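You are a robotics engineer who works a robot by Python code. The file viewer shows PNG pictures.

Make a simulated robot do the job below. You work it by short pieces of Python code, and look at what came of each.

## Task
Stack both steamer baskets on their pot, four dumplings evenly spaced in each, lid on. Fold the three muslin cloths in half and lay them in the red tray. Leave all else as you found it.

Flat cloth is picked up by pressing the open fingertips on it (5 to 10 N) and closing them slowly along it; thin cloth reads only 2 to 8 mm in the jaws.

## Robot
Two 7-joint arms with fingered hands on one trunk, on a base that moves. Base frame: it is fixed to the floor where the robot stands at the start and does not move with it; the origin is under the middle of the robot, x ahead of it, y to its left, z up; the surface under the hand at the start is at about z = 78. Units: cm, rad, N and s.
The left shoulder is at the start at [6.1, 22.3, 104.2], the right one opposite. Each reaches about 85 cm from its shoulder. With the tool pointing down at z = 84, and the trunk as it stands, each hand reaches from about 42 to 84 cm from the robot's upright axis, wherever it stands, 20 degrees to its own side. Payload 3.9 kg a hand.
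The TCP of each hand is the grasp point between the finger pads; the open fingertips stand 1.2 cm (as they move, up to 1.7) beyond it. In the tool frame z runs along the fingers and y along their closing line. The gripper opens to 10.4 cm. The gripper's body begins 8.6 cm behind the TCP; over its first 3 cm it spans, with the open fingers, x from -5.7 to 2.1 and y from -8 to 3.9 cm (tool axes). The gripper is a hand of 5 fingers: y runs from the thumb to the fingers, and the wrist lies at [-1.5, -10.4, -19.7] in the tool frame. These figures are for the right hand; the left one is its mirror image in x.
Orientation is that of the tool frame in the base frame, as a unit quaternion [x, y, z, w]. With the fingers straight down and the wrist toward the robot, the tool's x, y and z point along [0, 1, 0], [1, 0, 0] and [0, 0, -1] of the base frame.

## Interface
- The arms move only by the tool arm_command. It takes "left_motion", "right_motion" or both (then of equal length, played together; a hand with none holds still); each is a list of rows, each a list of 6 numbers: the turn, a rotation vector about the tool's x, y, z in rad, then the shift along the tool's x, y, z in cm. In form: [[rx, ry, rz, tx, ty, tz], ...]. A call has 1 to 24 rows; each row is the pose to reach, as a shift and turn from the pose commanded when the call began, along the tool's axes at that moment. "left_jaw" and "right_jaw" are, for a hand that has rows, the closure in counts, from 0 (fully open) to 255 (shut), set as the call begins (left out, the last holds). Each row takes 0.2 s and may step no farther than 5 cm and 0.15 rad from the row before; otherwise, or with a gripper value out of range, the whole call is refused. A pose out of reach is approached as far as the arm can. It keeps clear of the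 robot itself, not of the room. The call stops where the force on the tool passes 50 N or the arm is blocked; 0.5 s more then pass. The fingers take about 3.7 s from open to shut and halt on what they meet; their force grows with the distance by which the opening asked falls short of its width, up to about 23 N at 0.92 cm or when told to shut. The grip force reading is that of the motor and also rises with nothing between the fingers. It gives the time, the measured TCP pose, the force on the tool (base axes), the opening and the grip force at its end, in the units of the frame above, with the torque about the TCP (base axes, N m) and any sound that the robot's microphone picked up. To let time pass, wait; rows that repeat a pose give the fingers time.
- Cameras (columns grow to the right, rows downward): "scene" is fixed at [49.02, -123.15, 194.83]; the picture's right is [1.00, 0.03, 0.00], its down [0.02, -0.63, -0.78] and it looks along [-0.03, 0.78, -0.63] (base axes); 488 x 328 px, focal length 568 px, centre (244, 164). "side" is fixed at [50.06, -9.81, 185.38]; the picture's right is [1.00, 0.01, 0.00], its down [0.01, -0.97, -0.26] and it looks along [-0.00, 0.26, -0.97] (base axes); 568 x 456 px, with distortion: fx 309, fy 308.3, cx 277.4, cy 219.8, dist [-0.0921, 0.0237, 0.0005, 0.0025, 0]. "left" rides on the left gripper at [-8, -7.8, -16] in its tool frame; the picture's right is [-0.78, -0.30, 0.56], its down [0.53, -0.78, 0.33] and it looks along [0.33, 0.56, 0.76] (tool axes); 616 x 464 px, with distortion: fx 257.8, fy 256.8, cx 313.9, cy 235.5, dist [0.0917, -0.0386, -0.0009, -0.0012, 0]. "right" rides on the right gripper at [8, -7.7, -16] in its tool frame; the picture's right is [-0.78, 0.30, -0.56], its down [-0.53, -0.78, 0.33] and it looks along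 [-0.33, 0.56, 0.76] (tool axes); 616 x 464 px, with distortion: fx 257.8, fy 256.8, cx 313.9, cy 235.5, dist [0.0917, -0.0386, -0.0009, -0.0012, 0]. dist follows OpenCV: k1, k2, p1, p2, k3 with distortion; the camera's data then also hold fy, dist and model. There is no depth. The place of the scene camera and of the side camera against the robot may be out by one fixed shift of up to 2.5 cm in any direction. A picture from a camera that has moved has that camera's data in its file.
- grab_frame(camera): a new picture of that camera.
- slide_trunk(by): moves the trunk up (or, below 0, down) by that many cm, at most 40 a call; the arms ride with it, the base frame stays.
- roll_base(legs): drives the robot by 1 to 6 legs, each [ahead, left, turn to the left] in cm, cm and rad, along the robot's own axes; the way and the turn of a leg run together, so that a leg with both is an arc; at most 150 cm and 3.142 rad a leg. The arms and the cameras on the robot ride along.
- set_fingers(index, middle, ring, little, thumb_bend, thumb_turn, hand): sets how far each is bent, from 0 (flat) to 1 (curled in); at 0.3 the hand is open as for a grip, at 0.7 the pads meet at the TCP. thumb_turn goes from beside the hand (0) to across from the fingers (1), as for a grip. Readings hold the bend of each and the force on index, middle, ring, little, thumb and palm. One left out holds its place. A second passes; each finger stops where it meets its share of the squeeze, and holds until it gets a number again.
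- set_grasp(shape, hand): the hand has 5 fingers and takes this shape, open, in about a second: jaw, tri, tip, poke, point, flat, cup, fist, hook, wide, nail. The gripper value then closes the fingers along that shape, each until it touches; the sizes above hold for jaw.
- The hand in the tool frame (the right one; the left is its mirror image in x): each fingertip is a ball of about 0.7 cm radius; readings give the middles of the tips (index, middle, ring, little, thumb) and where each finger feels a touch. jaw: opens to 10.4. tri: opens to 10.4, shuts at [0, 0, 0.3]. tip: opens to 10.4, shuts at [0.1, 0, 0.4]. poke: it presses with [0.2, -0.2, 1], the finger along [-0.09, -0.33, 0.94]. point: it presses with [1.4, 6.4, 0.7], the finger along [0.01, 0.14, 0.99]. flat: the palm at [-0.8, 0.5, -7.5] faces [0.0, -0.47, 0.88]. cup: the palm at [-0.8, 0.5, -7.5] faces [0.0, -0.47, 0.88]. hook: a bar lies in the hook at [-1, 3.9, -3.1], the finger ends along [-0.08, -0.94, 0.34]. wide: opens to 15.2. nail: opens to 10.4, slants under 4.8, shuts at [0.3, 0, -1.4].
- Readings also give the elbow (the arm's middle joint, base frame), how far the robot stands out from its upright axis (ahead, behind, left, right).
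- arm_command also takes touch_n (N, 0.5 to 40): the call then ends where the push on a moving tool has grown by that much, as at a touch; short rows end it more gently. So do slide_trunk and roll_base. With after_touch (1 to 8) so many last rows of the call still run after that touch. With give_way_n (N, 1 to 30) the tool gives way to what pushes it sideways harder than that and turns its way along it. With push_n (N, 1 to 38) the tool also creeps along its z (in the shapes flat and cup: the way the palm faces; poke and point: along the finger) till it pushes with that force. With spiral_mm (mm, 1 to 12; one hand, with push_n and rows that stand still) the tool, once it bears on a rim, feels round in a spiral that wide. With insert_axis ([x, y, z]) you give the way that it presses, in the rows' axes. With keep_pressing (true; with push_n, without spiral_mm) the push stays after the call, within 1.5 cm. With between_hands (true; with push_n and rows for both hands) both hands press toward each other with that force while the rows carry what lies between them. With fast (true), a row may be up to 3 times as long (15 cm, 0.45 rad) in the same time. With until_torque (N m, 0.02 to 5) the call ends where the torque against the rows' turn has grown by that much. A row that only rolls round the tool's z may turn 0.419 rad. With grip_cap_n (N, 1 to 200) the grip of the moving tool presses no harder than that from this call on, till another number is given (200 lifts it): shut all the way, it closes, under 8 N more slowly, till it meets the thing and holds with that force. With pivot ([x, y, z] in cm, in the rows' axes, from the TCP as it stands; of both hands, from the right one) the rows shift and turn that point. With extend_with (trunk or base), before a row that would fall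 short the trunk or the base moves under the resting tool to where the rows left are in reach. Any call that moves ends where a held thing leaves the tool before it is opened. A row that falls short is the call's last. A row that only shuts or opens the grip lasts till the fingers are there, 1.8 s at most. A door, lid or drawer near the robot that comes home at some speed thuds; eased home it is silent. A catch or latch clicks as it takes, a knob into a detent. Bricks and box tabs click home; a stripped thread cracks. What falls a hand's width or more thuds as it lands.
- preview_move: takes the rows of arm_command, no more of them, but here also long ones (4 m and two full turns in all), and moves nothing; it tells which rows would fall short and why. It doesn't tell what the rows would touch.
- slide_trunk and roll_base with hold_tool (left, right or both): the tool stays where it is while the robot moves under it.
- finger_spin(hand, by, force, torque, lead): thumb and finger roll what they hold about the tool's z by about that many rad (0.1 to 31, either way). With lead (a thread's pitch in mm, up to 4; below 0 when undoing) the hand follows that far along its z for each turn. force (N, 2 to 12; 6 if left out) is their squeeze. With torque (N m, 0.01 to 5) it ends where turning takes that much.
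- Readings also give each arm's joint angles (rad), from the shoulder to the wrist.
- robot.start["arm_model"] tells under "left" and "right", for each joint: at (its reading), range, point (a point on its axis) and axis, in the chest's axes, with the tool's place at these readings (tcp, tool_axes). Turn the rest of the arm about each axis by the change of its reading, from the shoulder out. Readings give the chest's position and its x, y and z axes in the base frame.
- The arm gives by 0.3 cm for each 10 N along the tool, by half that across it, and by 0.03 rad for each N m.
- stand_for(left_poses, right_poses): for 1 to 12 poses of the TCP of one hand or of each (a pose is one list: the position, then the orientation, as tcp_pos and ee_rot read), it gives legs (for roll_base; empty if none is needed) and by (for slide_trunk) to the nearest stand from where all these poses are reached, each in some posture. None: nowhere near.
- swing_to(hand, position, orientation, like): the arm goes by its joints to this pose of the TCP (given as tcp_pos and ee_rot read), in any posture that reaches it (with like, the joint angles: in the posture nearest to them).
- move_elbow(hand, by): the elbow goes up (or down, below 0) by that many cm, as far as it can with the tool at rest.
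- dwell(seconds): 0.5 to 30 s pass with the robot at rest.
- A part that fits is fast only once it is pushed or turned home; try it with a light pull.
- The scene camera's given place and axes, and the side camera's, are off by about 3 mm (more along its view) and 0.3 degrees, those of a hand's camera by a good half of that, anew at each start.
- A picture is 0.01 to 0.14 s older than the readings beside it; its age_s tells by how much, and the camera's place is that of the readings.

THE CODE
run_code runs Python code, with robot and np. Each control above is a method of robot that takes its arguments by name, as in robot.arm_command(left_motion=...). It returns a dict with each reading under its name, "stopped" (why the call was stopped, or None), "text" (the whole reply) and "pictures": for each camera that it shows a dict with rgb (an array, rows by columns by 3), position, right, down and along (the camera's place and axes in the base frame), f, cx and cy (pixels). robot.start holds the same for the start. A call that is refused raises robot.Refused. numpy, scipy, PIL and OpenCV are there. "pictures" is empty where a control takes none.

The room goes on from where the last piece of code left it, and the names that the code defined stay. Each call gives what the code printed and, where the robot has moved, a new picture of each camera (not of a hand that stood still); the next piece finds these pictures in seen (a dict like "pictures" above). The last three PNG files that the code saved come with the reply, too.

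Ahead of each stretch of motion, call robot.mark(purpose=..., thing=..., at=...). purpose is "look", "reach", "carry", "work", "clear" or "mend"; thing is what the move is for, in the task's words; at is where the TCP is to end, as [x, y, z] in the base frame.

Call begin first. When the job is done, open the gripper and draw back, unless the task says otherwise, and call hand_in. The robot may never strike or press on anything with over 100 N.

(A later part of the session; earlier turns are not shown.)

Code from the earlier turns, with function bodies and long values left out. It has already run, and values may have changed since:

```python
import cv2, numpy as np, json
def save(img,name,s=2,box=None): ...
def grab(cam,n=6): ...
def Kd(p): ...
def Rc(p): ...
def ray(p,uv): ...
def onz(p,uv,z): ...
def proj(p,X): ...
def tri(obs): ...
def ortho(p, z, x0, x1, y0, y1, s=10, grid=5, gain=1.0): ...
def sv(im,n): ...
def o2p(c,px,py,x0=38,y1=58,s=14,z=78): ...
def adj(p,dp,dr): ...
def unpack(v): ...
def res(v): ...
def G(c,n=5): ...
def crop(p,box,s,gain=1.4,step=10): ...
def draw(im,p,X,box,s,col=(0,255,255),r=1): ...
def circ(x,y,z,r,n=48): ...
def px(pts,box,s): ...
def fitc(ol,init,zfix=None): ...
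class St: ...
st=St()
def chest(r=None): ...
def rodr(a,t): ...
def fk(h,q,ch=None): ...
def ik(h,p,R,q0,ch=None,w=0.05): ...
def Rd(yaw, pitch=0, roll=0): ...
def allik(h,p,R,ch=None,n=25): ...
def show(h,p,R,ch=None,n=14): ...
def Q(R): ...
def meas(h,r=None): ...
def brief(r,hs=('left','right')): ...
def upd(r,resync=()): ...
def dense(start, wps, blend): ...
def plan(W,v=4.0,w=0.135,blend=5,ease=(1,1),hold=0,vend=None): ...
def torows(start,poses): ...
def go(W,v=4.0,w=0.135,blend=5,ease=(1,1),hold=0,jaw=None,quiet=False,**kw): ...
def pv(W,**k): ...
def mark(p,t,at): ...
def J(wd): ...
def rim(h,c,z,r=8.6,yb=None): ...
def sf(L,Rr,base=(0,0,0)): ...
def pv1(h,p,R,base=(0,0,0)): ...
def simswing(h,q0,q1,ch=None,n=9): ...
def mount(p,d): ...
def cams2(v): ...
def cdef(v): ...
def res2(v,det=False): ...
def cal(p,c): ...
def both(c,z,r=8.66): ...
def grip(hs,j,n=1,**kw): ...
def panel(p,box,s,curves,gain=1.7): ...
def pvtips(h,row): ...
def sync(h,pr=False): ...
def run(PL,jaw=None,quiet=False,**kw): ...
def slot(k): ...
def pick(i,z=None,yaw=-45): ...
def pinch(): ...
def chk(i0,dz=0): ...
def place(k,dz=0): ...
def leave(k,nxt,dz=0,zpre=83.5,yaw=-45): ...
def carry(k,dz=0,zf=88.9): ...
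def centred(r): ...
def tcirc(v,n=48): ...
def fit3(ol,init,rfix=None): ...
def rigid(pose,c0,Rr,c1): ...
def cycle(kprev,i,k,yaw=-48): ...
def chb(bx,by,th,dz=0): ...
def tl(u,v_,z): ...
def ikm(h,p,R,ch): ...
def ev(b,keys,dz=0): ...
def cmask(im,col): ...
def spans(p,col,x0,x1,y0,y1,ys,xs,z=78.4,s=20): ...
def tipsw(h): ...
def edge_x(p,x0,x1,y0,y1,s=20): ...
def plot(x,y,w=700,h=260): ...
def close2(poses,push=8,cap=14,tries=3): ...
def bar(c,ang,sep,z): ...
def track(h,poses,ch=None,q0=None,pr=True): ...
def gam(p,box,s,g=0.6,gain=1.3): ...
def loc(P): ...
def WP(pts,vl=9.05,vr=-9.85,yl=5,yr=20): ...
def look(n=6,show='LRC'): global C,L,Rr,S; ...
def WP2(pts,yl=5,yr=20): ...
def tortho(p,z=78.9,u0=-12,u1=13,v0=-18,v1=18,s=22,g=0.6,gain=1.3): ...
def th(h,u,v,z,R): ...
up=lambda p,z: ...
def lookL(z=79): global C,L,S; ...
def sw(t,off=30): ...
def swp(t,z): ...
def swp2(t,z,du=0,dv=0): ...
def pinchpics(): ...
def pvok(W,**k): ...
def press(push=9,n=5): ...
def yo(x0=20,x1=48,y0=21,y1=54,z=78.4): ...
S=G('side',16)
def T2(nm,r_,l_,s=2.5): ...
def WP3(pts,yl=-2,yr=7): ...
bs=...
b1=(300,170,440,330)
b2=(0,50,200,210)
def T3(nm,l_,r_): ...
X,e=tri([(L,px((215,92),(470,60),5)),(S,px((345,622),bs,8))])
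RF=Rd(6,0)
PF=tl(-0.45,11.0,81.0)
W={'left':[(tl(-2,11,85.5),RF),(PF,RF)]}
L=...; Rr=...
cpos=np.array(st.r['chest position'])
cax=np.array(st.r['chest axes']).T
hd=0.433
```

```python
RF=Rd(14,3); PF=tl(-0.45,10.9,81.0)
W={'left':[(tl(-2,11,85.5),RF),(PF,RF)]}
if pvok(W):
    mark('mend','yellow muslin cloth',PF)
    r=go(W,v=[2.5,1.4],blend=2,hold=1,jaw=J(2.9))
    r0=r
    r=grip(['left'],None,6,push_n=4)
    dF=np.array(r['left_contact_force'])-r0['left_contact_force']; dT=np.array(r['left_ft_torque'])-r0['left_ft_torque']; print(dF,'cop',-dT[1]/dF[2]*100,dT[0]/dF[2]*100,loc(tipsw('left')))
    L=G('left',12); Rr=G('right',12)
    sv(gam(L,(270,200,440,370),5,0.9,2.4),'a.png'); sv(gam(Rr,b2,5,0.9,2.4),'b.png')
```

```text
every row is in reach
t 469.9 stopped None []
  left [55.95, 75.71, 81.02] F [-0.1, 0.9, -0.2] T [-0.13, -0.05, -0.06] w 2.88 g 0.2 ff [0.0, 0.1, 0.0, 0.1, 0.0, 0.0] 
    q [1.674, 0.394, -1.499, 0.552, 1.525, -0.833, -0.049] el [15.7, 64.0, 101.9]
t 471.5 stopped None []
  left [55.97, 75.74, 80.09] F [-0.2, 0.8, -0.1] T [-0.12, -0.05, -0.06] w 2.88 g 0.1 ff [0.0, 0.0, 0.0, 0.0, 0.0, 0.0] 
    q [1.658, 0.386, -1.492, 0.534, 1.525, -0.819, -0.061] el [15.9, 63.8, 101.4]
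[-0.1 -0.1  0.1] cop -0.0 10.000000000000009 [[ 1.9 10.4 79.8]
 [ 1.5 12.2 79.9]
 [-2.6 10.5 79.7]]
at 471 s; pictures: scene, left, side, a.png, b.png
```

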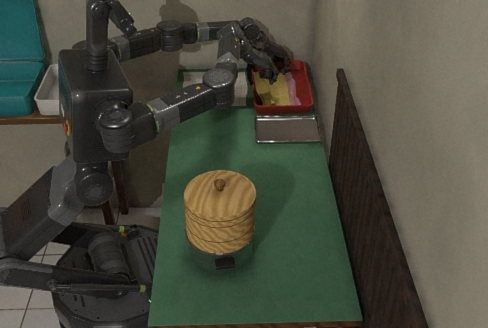

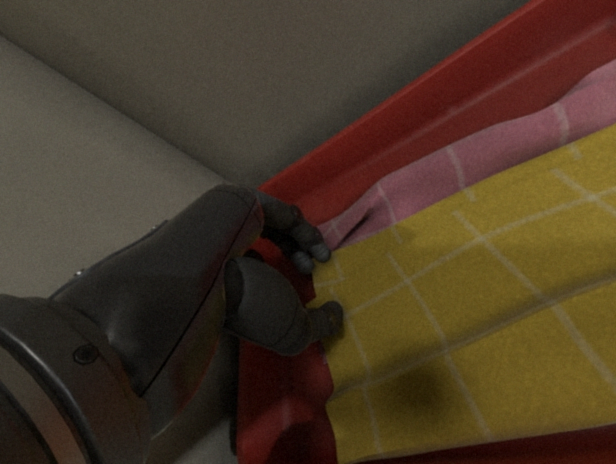

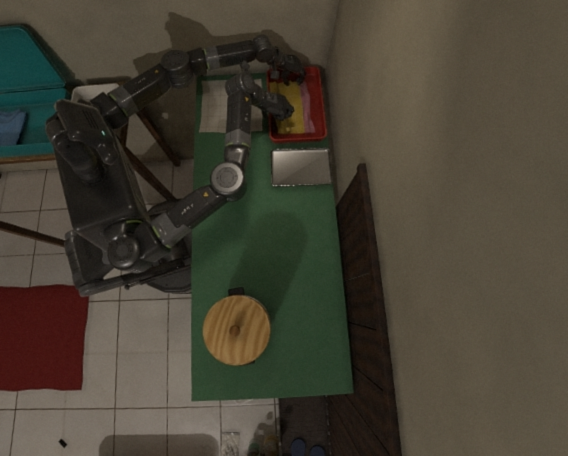

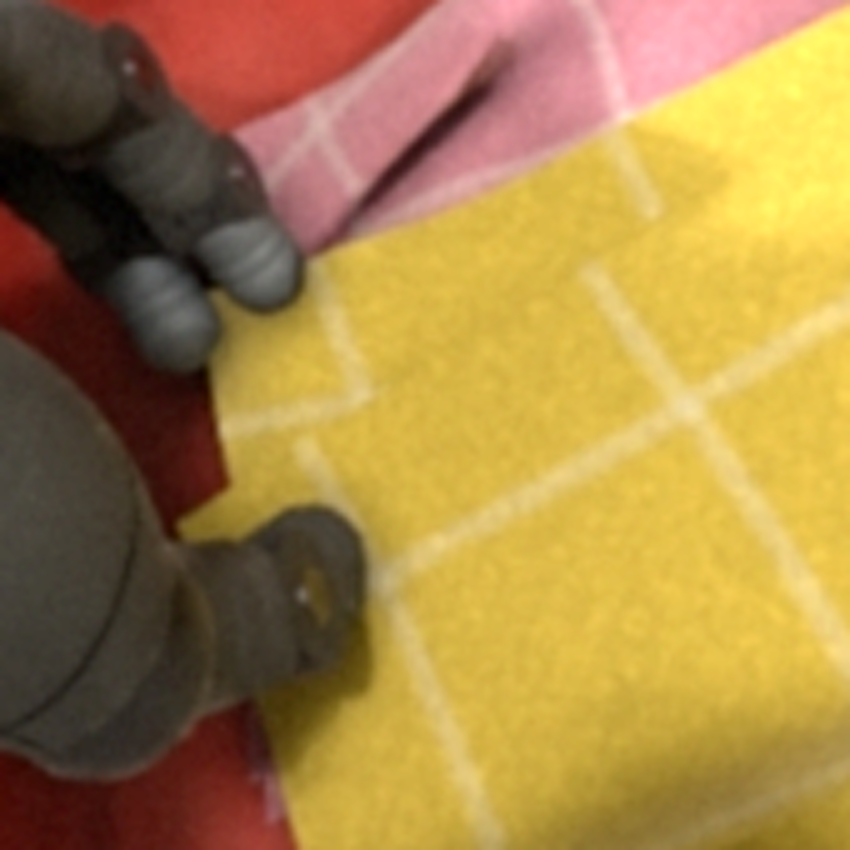

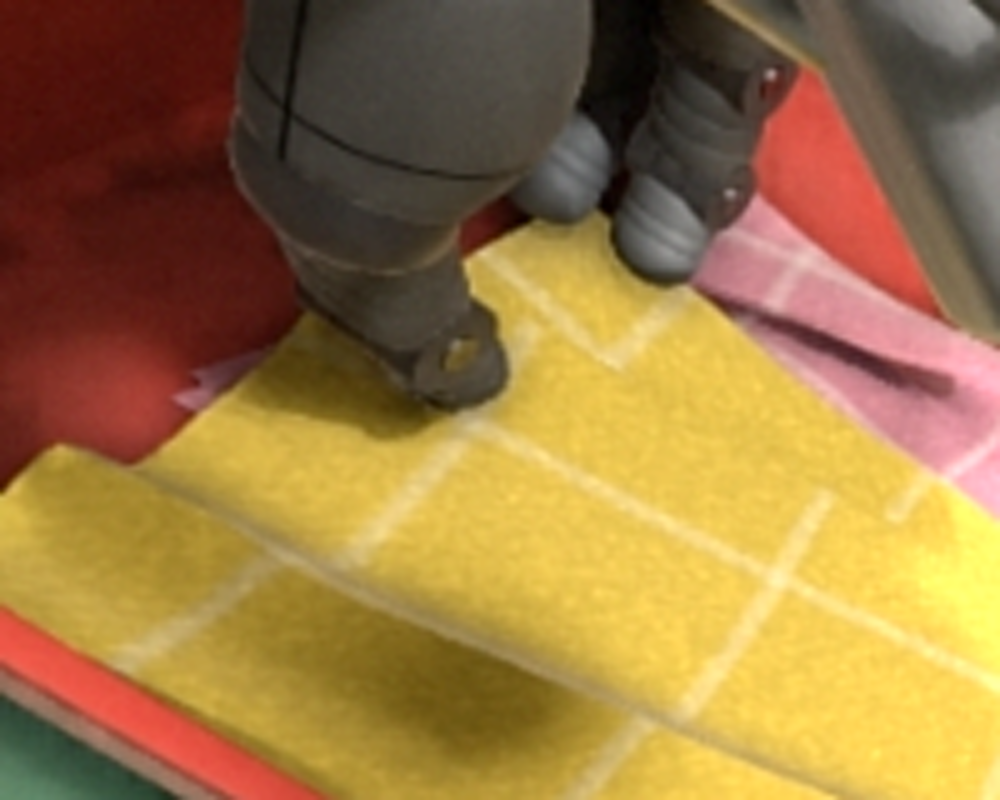

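```python
p=st.cmd['left'][0]; d=tl(1,0.1,0)-tl(0,0,0); RF2=Rd(15,1)
W={'left':[(up(p,79.9),RF2)]}
Wc={'left':[(up(p,79.9),RF2),(up(p+d*0.7,79.9),RF2),(up(p+d*1.35,79.9),RF2)]}
if pvok(Wc):
    r=go(W,v=0.3,hold=1,quiet=True); print(r['left_contact_force'],loc(tipsw('left')))
    r=run({'left':[(up(p+d*x,79.9),RF2) for x in (0.25,0.5,0.7,0.7)]},jaw=J(1.5)); print(loc(tipsw('left')))
    L=G('left',12); Rr=G('right',12)
    sv(gam(L,(270,200,440,370),5,0.9,2.4),'a.png'); sv(gam(Rr,b2,5,0.9,2.4),'b.png')
```

```text
left hand would fall short: row 1 (row 1: the arm is stretched; short by 0.4 cm and 0.017 rad; the last pose is in reach with the trunk moved by -15.0 cm; with extend_with the robot looks for a place from which the rows are in reach)
at 471 s; pictures: scene, side
```

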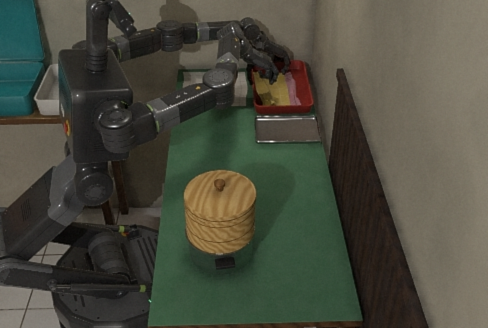

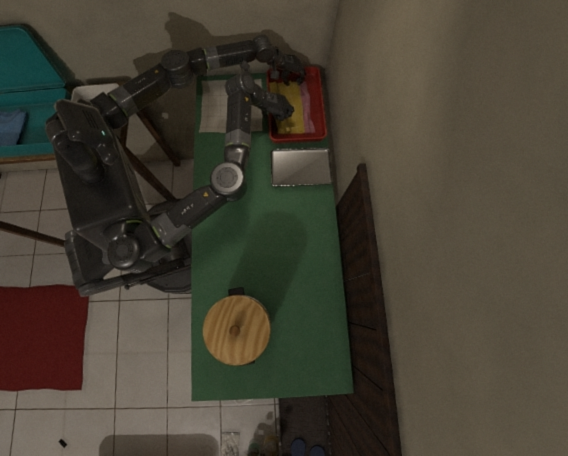

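```python
Wc={'left':[(up(p,79.9),RF),(up(p+d*0.7,79.9),RF),(up(p+d*1.35,79.9),Rd(14,4))]}
if pvok(Wc):
    r=run({'left':[(up(p+d*x,79.88),RF) for x in (0.2,0.45,0.7,0.7)]},jaw=J(1.5)); print(loc(tipsw('left')))
    L=G('left',12); Rr=G('right',12)
    sv(gam(L,(270,200,440,370),5,0.9,2.4),'a.png'); sv(gam(Rr,b2,5,0.9,2.4),'b.png')
```

```text
every row is in reach
t 472.9 stopped stopped in row 4 (left hand): the held thing left the tool; the commanded pose is now the measured one []
  left [56.66, 75.91, 79.86] F [-0.2, 0.7, 0.3] T [-0.11, -0.02, -0.05] w 1.45 g 0.0 ff [0.1, 0.0, 0.0, 0.0, 0.0, 0.1] 
    q [1.653, 0.321, -1.463, 0.408, 1.555, -0.82, -0.147] el [17.2, 62.2, 101.2]
[[ 1.8 10.4 79.6]
 [ 1.5 12.2 79.6]
 [-1.  10.7 79.6]]
at 473 s; pictures: scene, left, side, a.png, b.png
```

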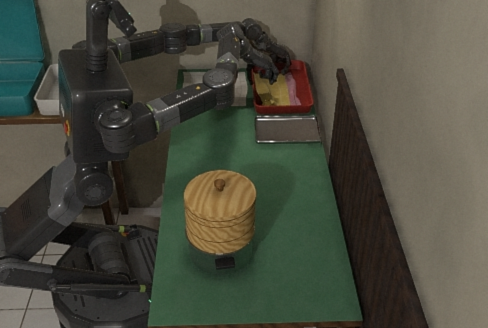

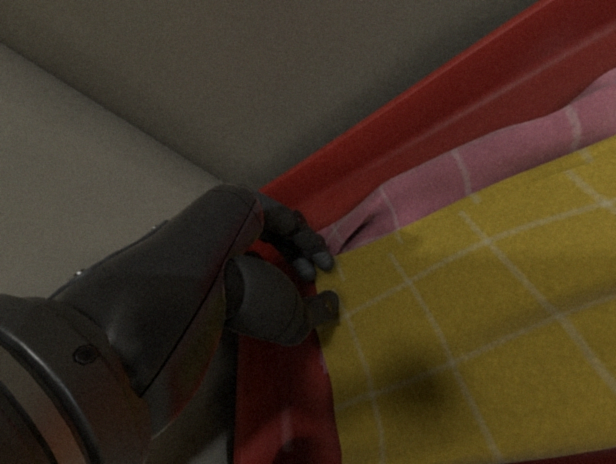

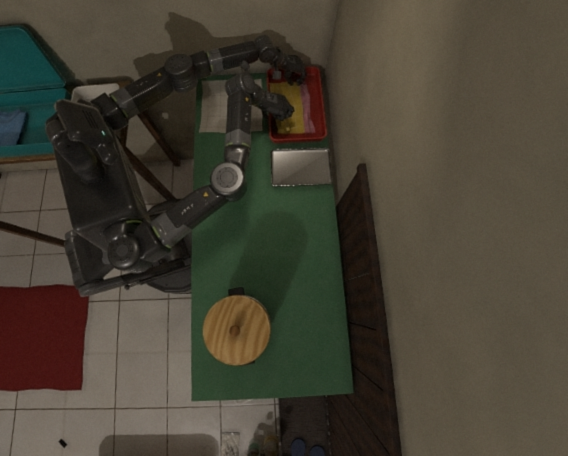

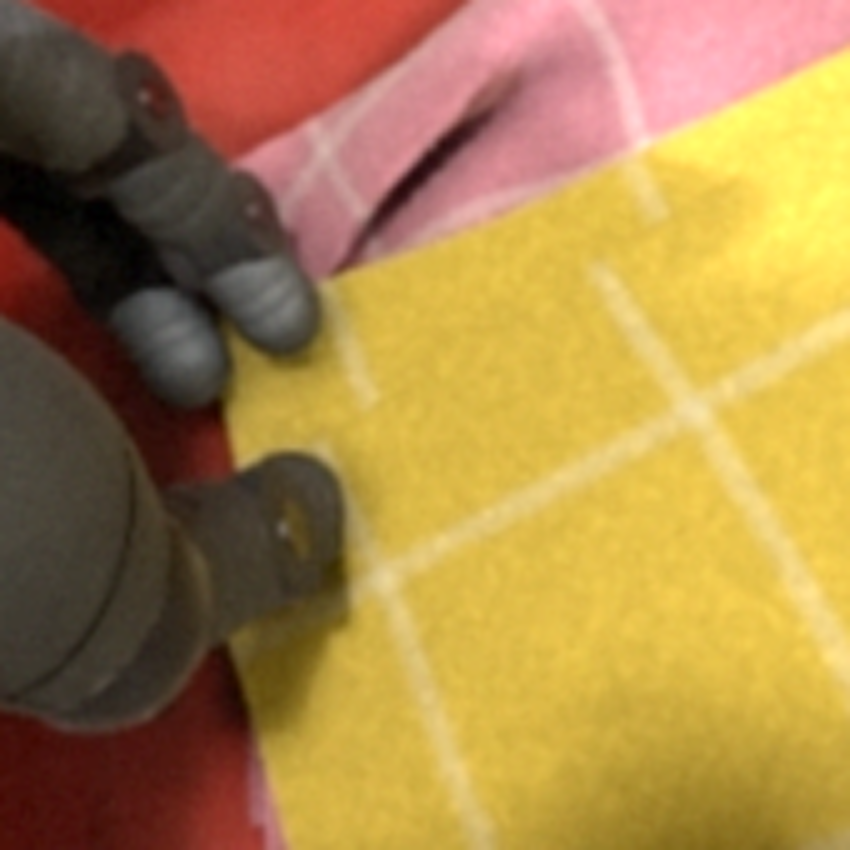

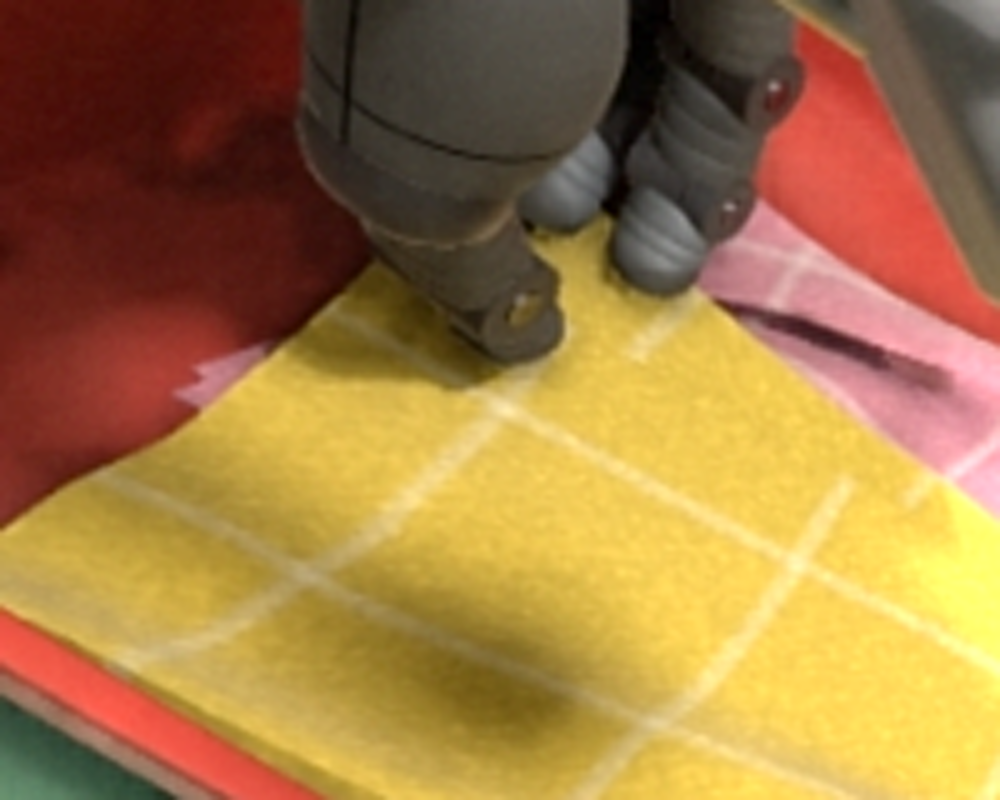

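```python
p=st.cmd['left'][0]; RF3=Rd(14,4)
Wc={'left':[(up(p+d*0.65,79.8),RF3)]}
if pvok(Wc):
    r=run({'left':[(up(p+d*x,79.8),RF3) for x in (0.2,0.45,0.65,0.65)]},jaw=J(0.25)); print(loc(tipsw('left')))
    L=G('left',12); Rr=G('right',12)
    sv(gam(L,(270,200,440,370),5,0.9,2.4),'a.png'); sv(gam(Rr,b2,5,0.9,2.4),'b.png'); sv(np.hstack([tortho(L,79.8,-12,11,-18,17,22,0.9,2.2),tortho(Rr,79.8,-12,11,-18,17,22,0.9,2.2)]),'c.png')
```

```text
every row is in reach
t 474.5 stopped stopped in row 4 (left hand): the held thing left the tool; the commanded pose is now the measured one []
  left [57.29, 76.02, 79.79] F [0.0, 0.7, 0.5] T [-0.09, -0.04, -0.04] w 0.31 g 0.1 ff [0.0, 0.0, 0.1, 0.1, 0.0, 0.1] 
    q [1.649, 0.274, -1.433, 0.311, 1.58, -0.806, -0.218] el [18.2, 60.9, 101.2]
[[ 2.  10.3 79.5]
 [ 1.6 12.1 79.4]
 [ 0.2 10.9 79.4]]
at 474 s; pictures: scene, left, side, a.png, b.png, c.png
```

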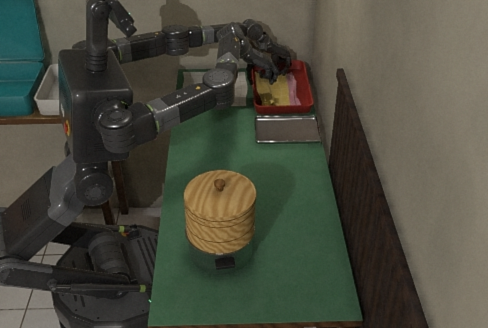

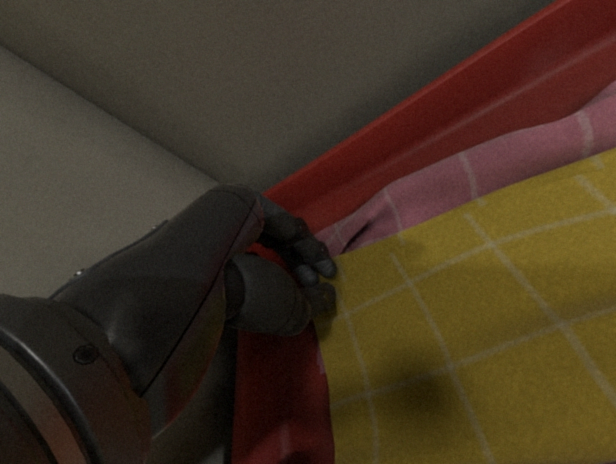

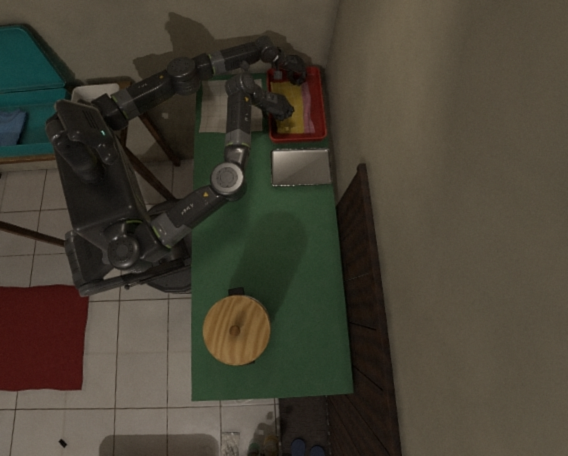

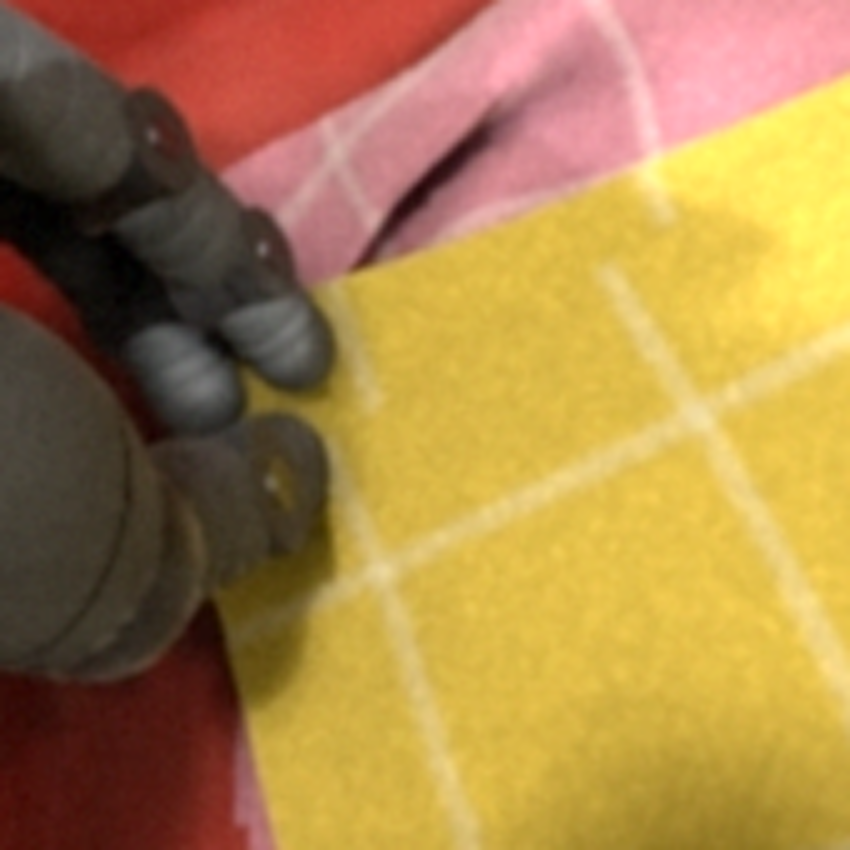

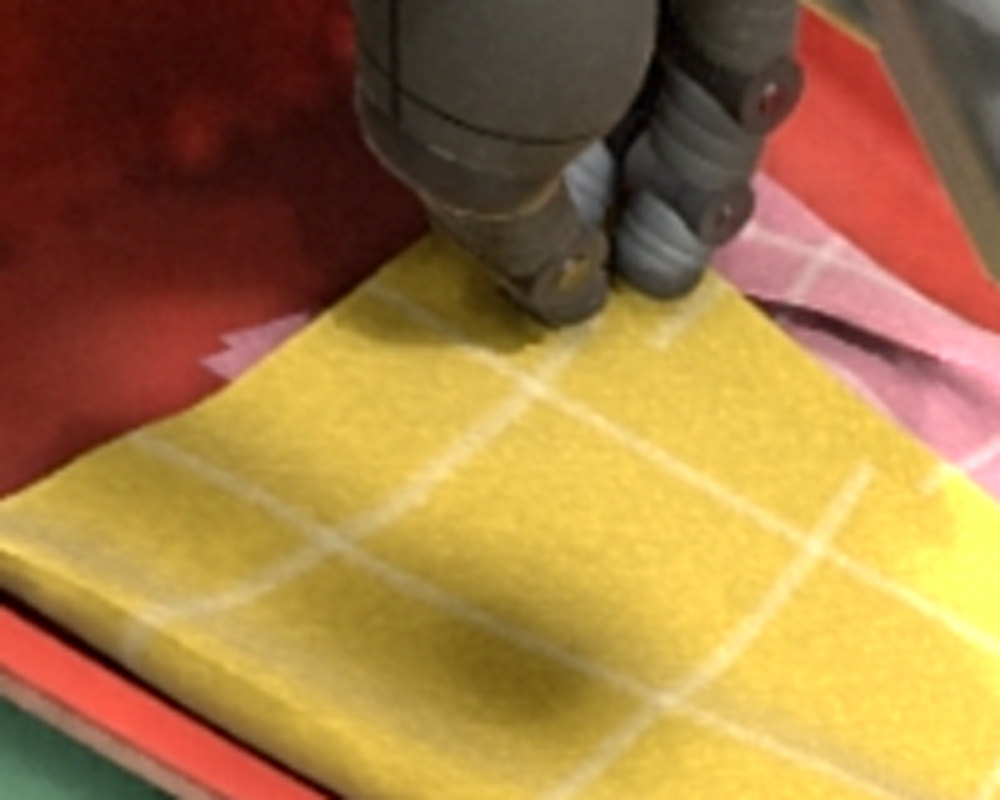

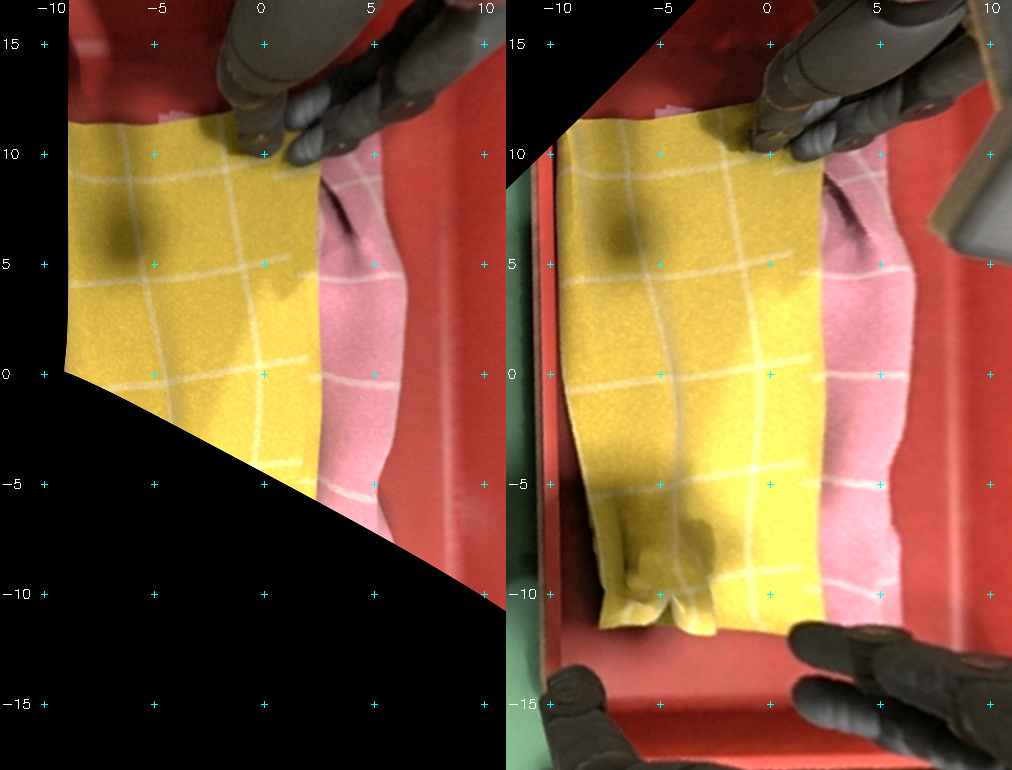

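```python
p,R=st.cmd['left']; pr_,Rq=st.cmd['right']
WL,WR=Rd(6,0),Rd(15,0)
W={'left':[(p+[-0.1,0,3.2],Rd(14,5)),(np.array([50,75.6,87.5]),Rd(11,3)),(np.array([40,75.5,87]),Rd(8,0))],
   'right':[(pr_+[-1,0.1,0],Rq),(np.array([45,54.8,88]),Rd(11,1)),(np.array([39.5,55.2,87]),Rd(15,0))]}
if pvok(W):
    mark('reach','white muslin cloth',[29.4,75.7,79.7])
    r=go(W,v=[1.3,3,3],blend=1.5)
    q=np.array(r['left_joint angles'])
    r=upd(robot.move_elbow(hand='left',by=12)); brief(r,['left']); sync('left')
    track('left',[(np.array([29.4,75.7,84]),WL),(np.array([29.4,75.7,79.2]),WL),(np.array([33,75.5,95.]),WL),(tl(-7,10,96),WL),(tl(4,10,82.5),Rd(6,15))])
    L=G('left',12); Rr=G('right',12); S=G('side',16); C=G('scene',16)
    sv(np.hstack([ortho(L,78.4,20,50,50,88,22,5,1.7),ortho(Rr,78.4,20,50,50,88,22,5,1.7)]),'a.png')
    sv(np.hstack([tortho(S,80,-12,11,-18,17,22,0.8,1.8),tortho(L,80,-12,11,-18,17,22,0.8,1.8),tortho(Rr,80,-12,11,-18,17,22,0.8,1.8)]),'b.png')
```

```text
every row is in reach
t 477.9 stopped None []
  left [40.04, 75.55, 87.01] F [-0.3, 0.7, -0.2] T [-0.1, -0.06, -0.04] w 0.4 g 0.1 ff [0.0, 0.1, 0.0, 0.0, 0.0, 0.0] 
    q [1.775, 0.979, -1.515, 1.412, 1.471, -1.012, 0.166] el [-0.7, 73.3, 104.7]
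  right [39.53, 55.21, 86.96] F [0.1, 0.0, 0.4] T [-0.01, 0.06, 0.01] w 5.46 g 0.1 ff [0.0, 0.0, 0.1, 0.0, 0.1, 0.0] 
    q [1.799, -0.183, -1.539, 1.241, 0.965, -1.618, 1.569] el [36.4, 21.3, 105.8]
t 479.7 stopped None []
  left [40.01, 75.51, 87.04] F [-0.3, 0.8, -0.2] T [-0.11, -0.06, -0.06] w 0.4 g 0.0 ff [0.1, 0.1, 0.0, 0.1, 0.1, 0.1] 
    q [2.377, 0.792, -2.525, 1.415, 2.07, -0.565, 0.042] el [1.1, 70.2, 116.8]
left [29.4 75.7 84. ] err 0.00 q [ 2.5   1.18 -2.55  1.74  1.73 -0.63  0.11] pts [[-10.1, 73.1, 112.2], [18.9, 76.1, 103.7]]
left [29.4 75.7 79.2] err 0.00 q [ 2.37  1.16 -2.55  1.73  1.66 -0.51  0.15] pts [[-8.8, 73.4, 110.9], [18.9, 76.1, 98.9]]
left [33.  75.5 95. ] err 0.00 q [ 2.57  1.05 -2.38  1.59  1.91 -0.86  0.05] pts [[-7.6, 72.0, 115.9], [22.5, 75.9, 114.7]]
left [49.4 74.5 96. ] err 0.00 q [ 2.19  0.56 -2.16  0.89  2.15 -0.91 -0.14] pts [[9.7, 66.9, 115.3], [38.9, 74.9, 115.7]]
left [60.4 75.1 82.5] err 0.01 q [ 1.72  0.28 -1.9   0.32  2.32 -0.59 -0.56] pts [[18.3, 61.4, 102.4], [45.1, 75.0, 98.8]]
at 480 s; pictures: scene, right, left, side, a.png, b.png
```

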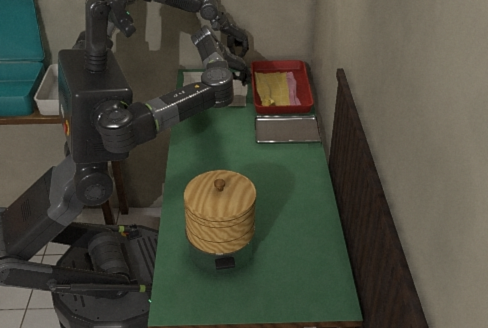

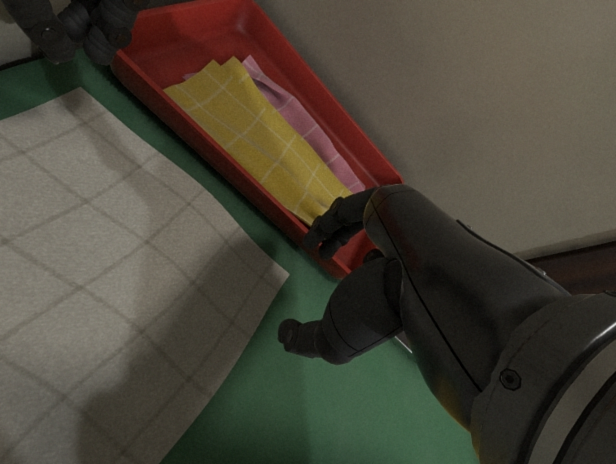

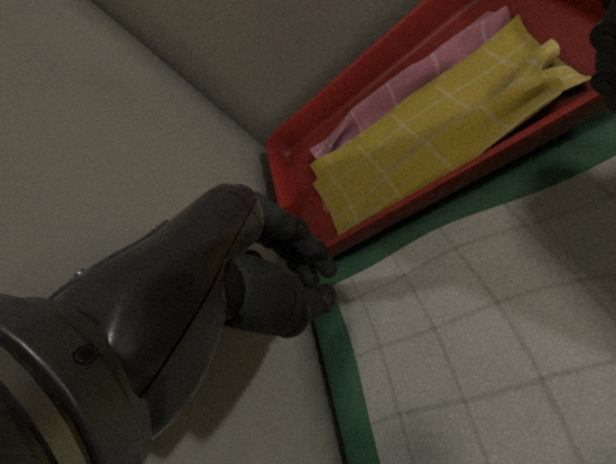

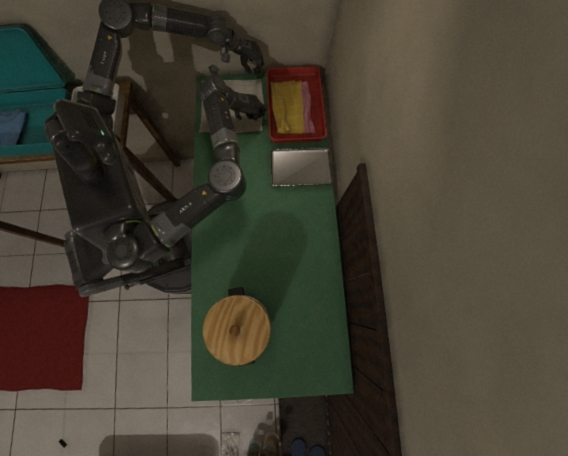

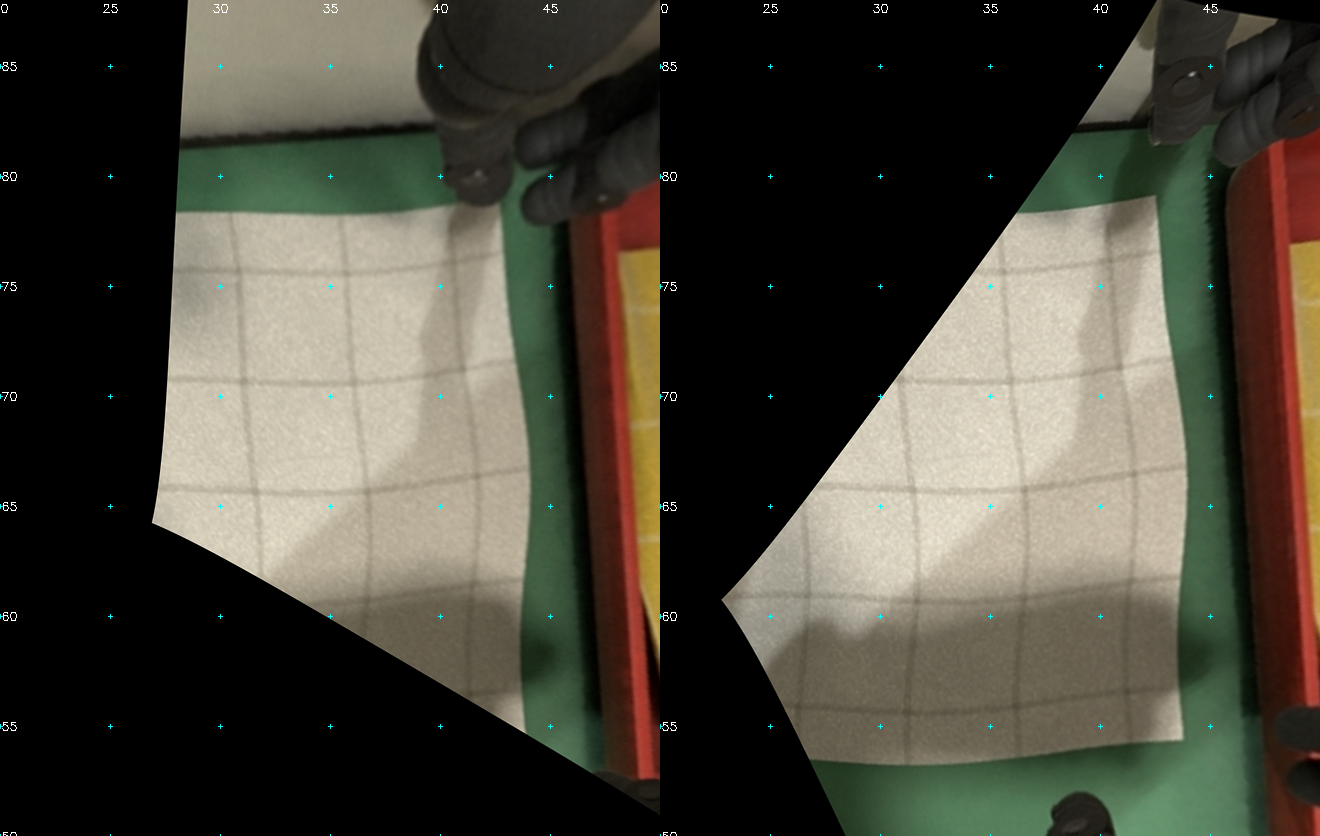

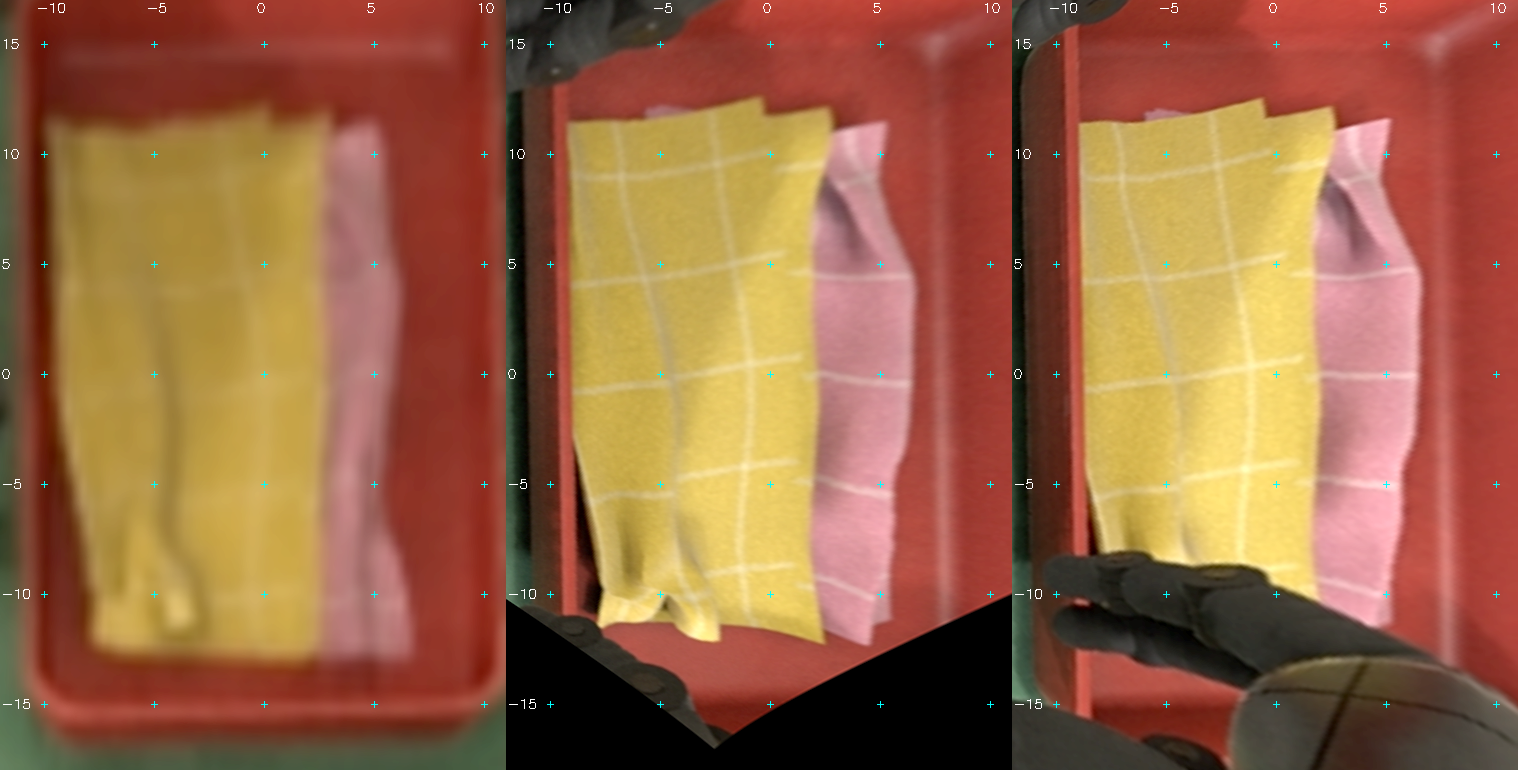

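```python
RF=Rd(13,3); PF=tl(-0.55,10.1,79.9)
W={'left':[(np.array([50,75.2,86.5]),Rd(11,3)),(up(PF,84),RF),(PF,RF)]}
d=tl(1,0.17,0)-tl(0,0,0)
if pvok({'left':W['left']+[(up(PF+d*1.7,79.8),Rd(13,4))]}):
    mark('mend','yellow muslin cloth',PF)
    r=go(W,v=[3,2.5,1.3],blend=2,hold=1,jaw=J(3.8)); print(loc(tipsw('left')))
    L=G('left',12); Rr=G('right',12); b3=(130,20,300,170)
    sv(gam(L,(270,200,440,370),5,0.9,2.4),'a.png'); sv(gam(Rr,b3,6,0.9,2.4),'b.png')
```

```text
every row is in reach
t 482.8 stopped None []
  left [55.86, 74.97, 79.97] F [0.0, 0.6, 0.0] T [-0.07, -0.02, -0.04] w 3.87 g 0.2 ff [0.1, 0.0, 0.0, 0.1, 0.0, 0.2] 
    q [1.794, 0.387, -1.995, 0.597, 1.974, -0.681, -0.059] el [15.9, 64.0, 104.5]
[[ 2.2  9.8 79.7]
 [ 1.9 11.5 79.7]
 [-3.2  9.6 79.5]]
at 483 s; pictures: scene, left, side, a.png, b.png
```

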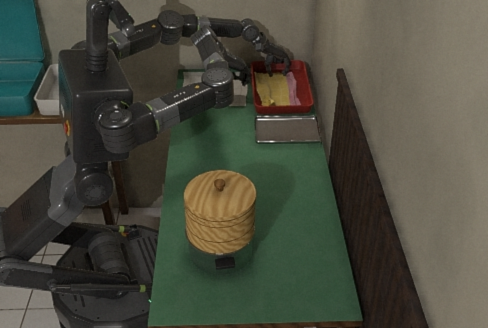

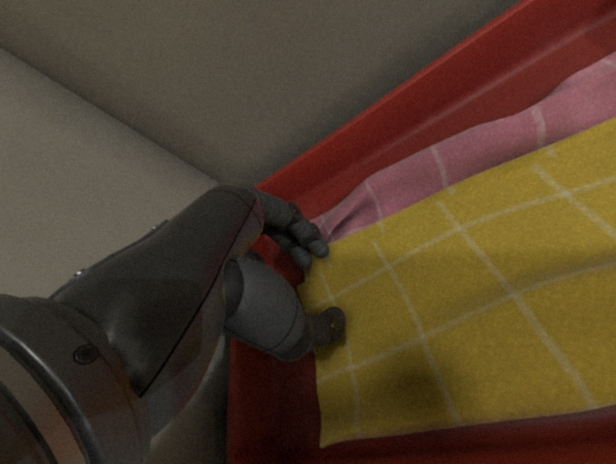

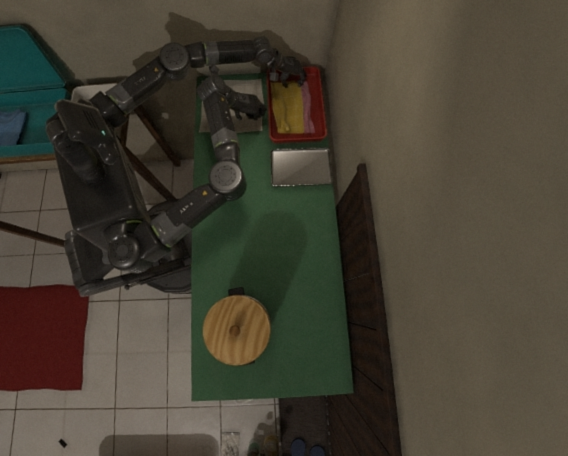

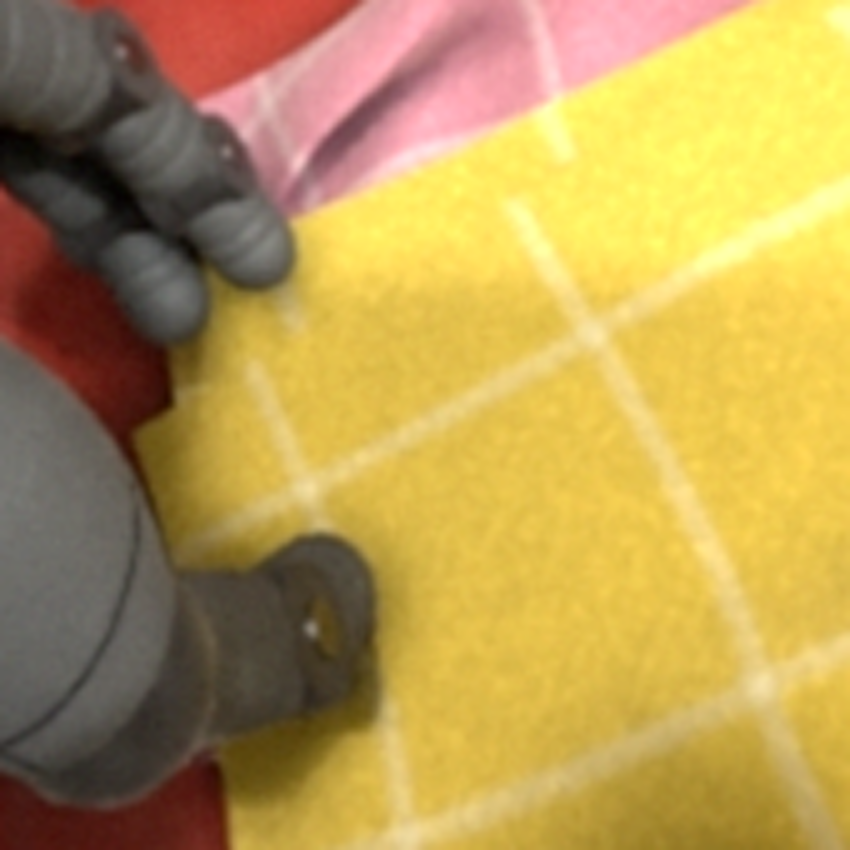

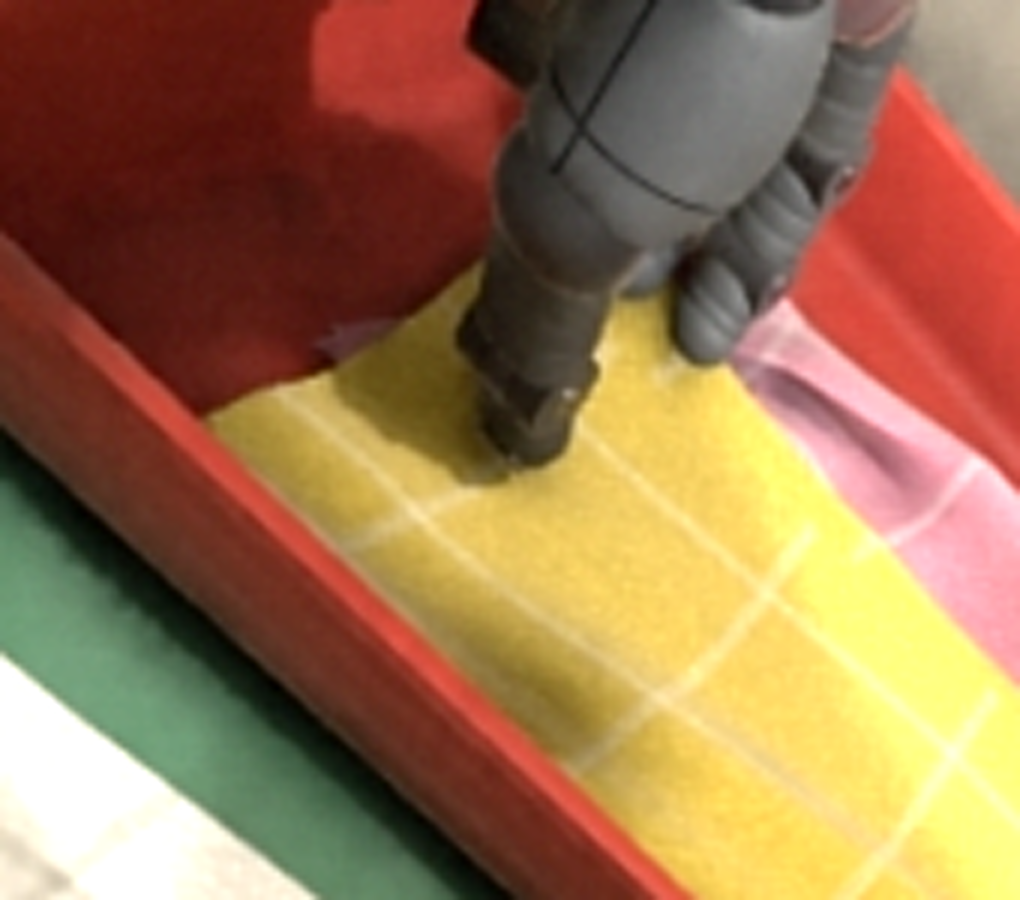

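```python
p=st.cmd['left'][0]
r=run({'left':[(up(p+d*x,79.92),RF) for x in (0.25,0.55,0.85,1.15,1.35,1.35)]},jaw=J(1.1)); print(loc(tipsw('left')))
L=G('left',12); Rr=G('right',12)
sv(gam(L,(270,200,440,370),5,0.9,2.2),'a.png'); sv(gam(Rr,b3,6,0.9,2.2),'b.png'); sv(np.hstack([tortho(L,79.8,-12,11,-18,17,22,0.9,2.0),tortho(Rr,79.8,-12,11,-18,17,22,0.9,2.0)]),'c.png')
```

```text
t 484.5 stopped None []
  left [57.26, 75.27, 79.88] F [-0.1, 0.4, 0.0] T [-0.09, -0.02, -0.05] w 1.17 g 0.1 ff [0.0, 0.0, 0.1, 0.0, 0.1, 0.0] 
    q [1.733, 0.271, -1.909, 0.342, 2.035, -0.752, -0.223] el [18.3, 60.99, 102.7]
[[ 2.2  9.8 79.5]
 [ 1.9 11.5 79.6]
 [-0.4 10.1 79.5]]
at 485 s; pictures: scene, left, side, a.png, b.png, c.png
```

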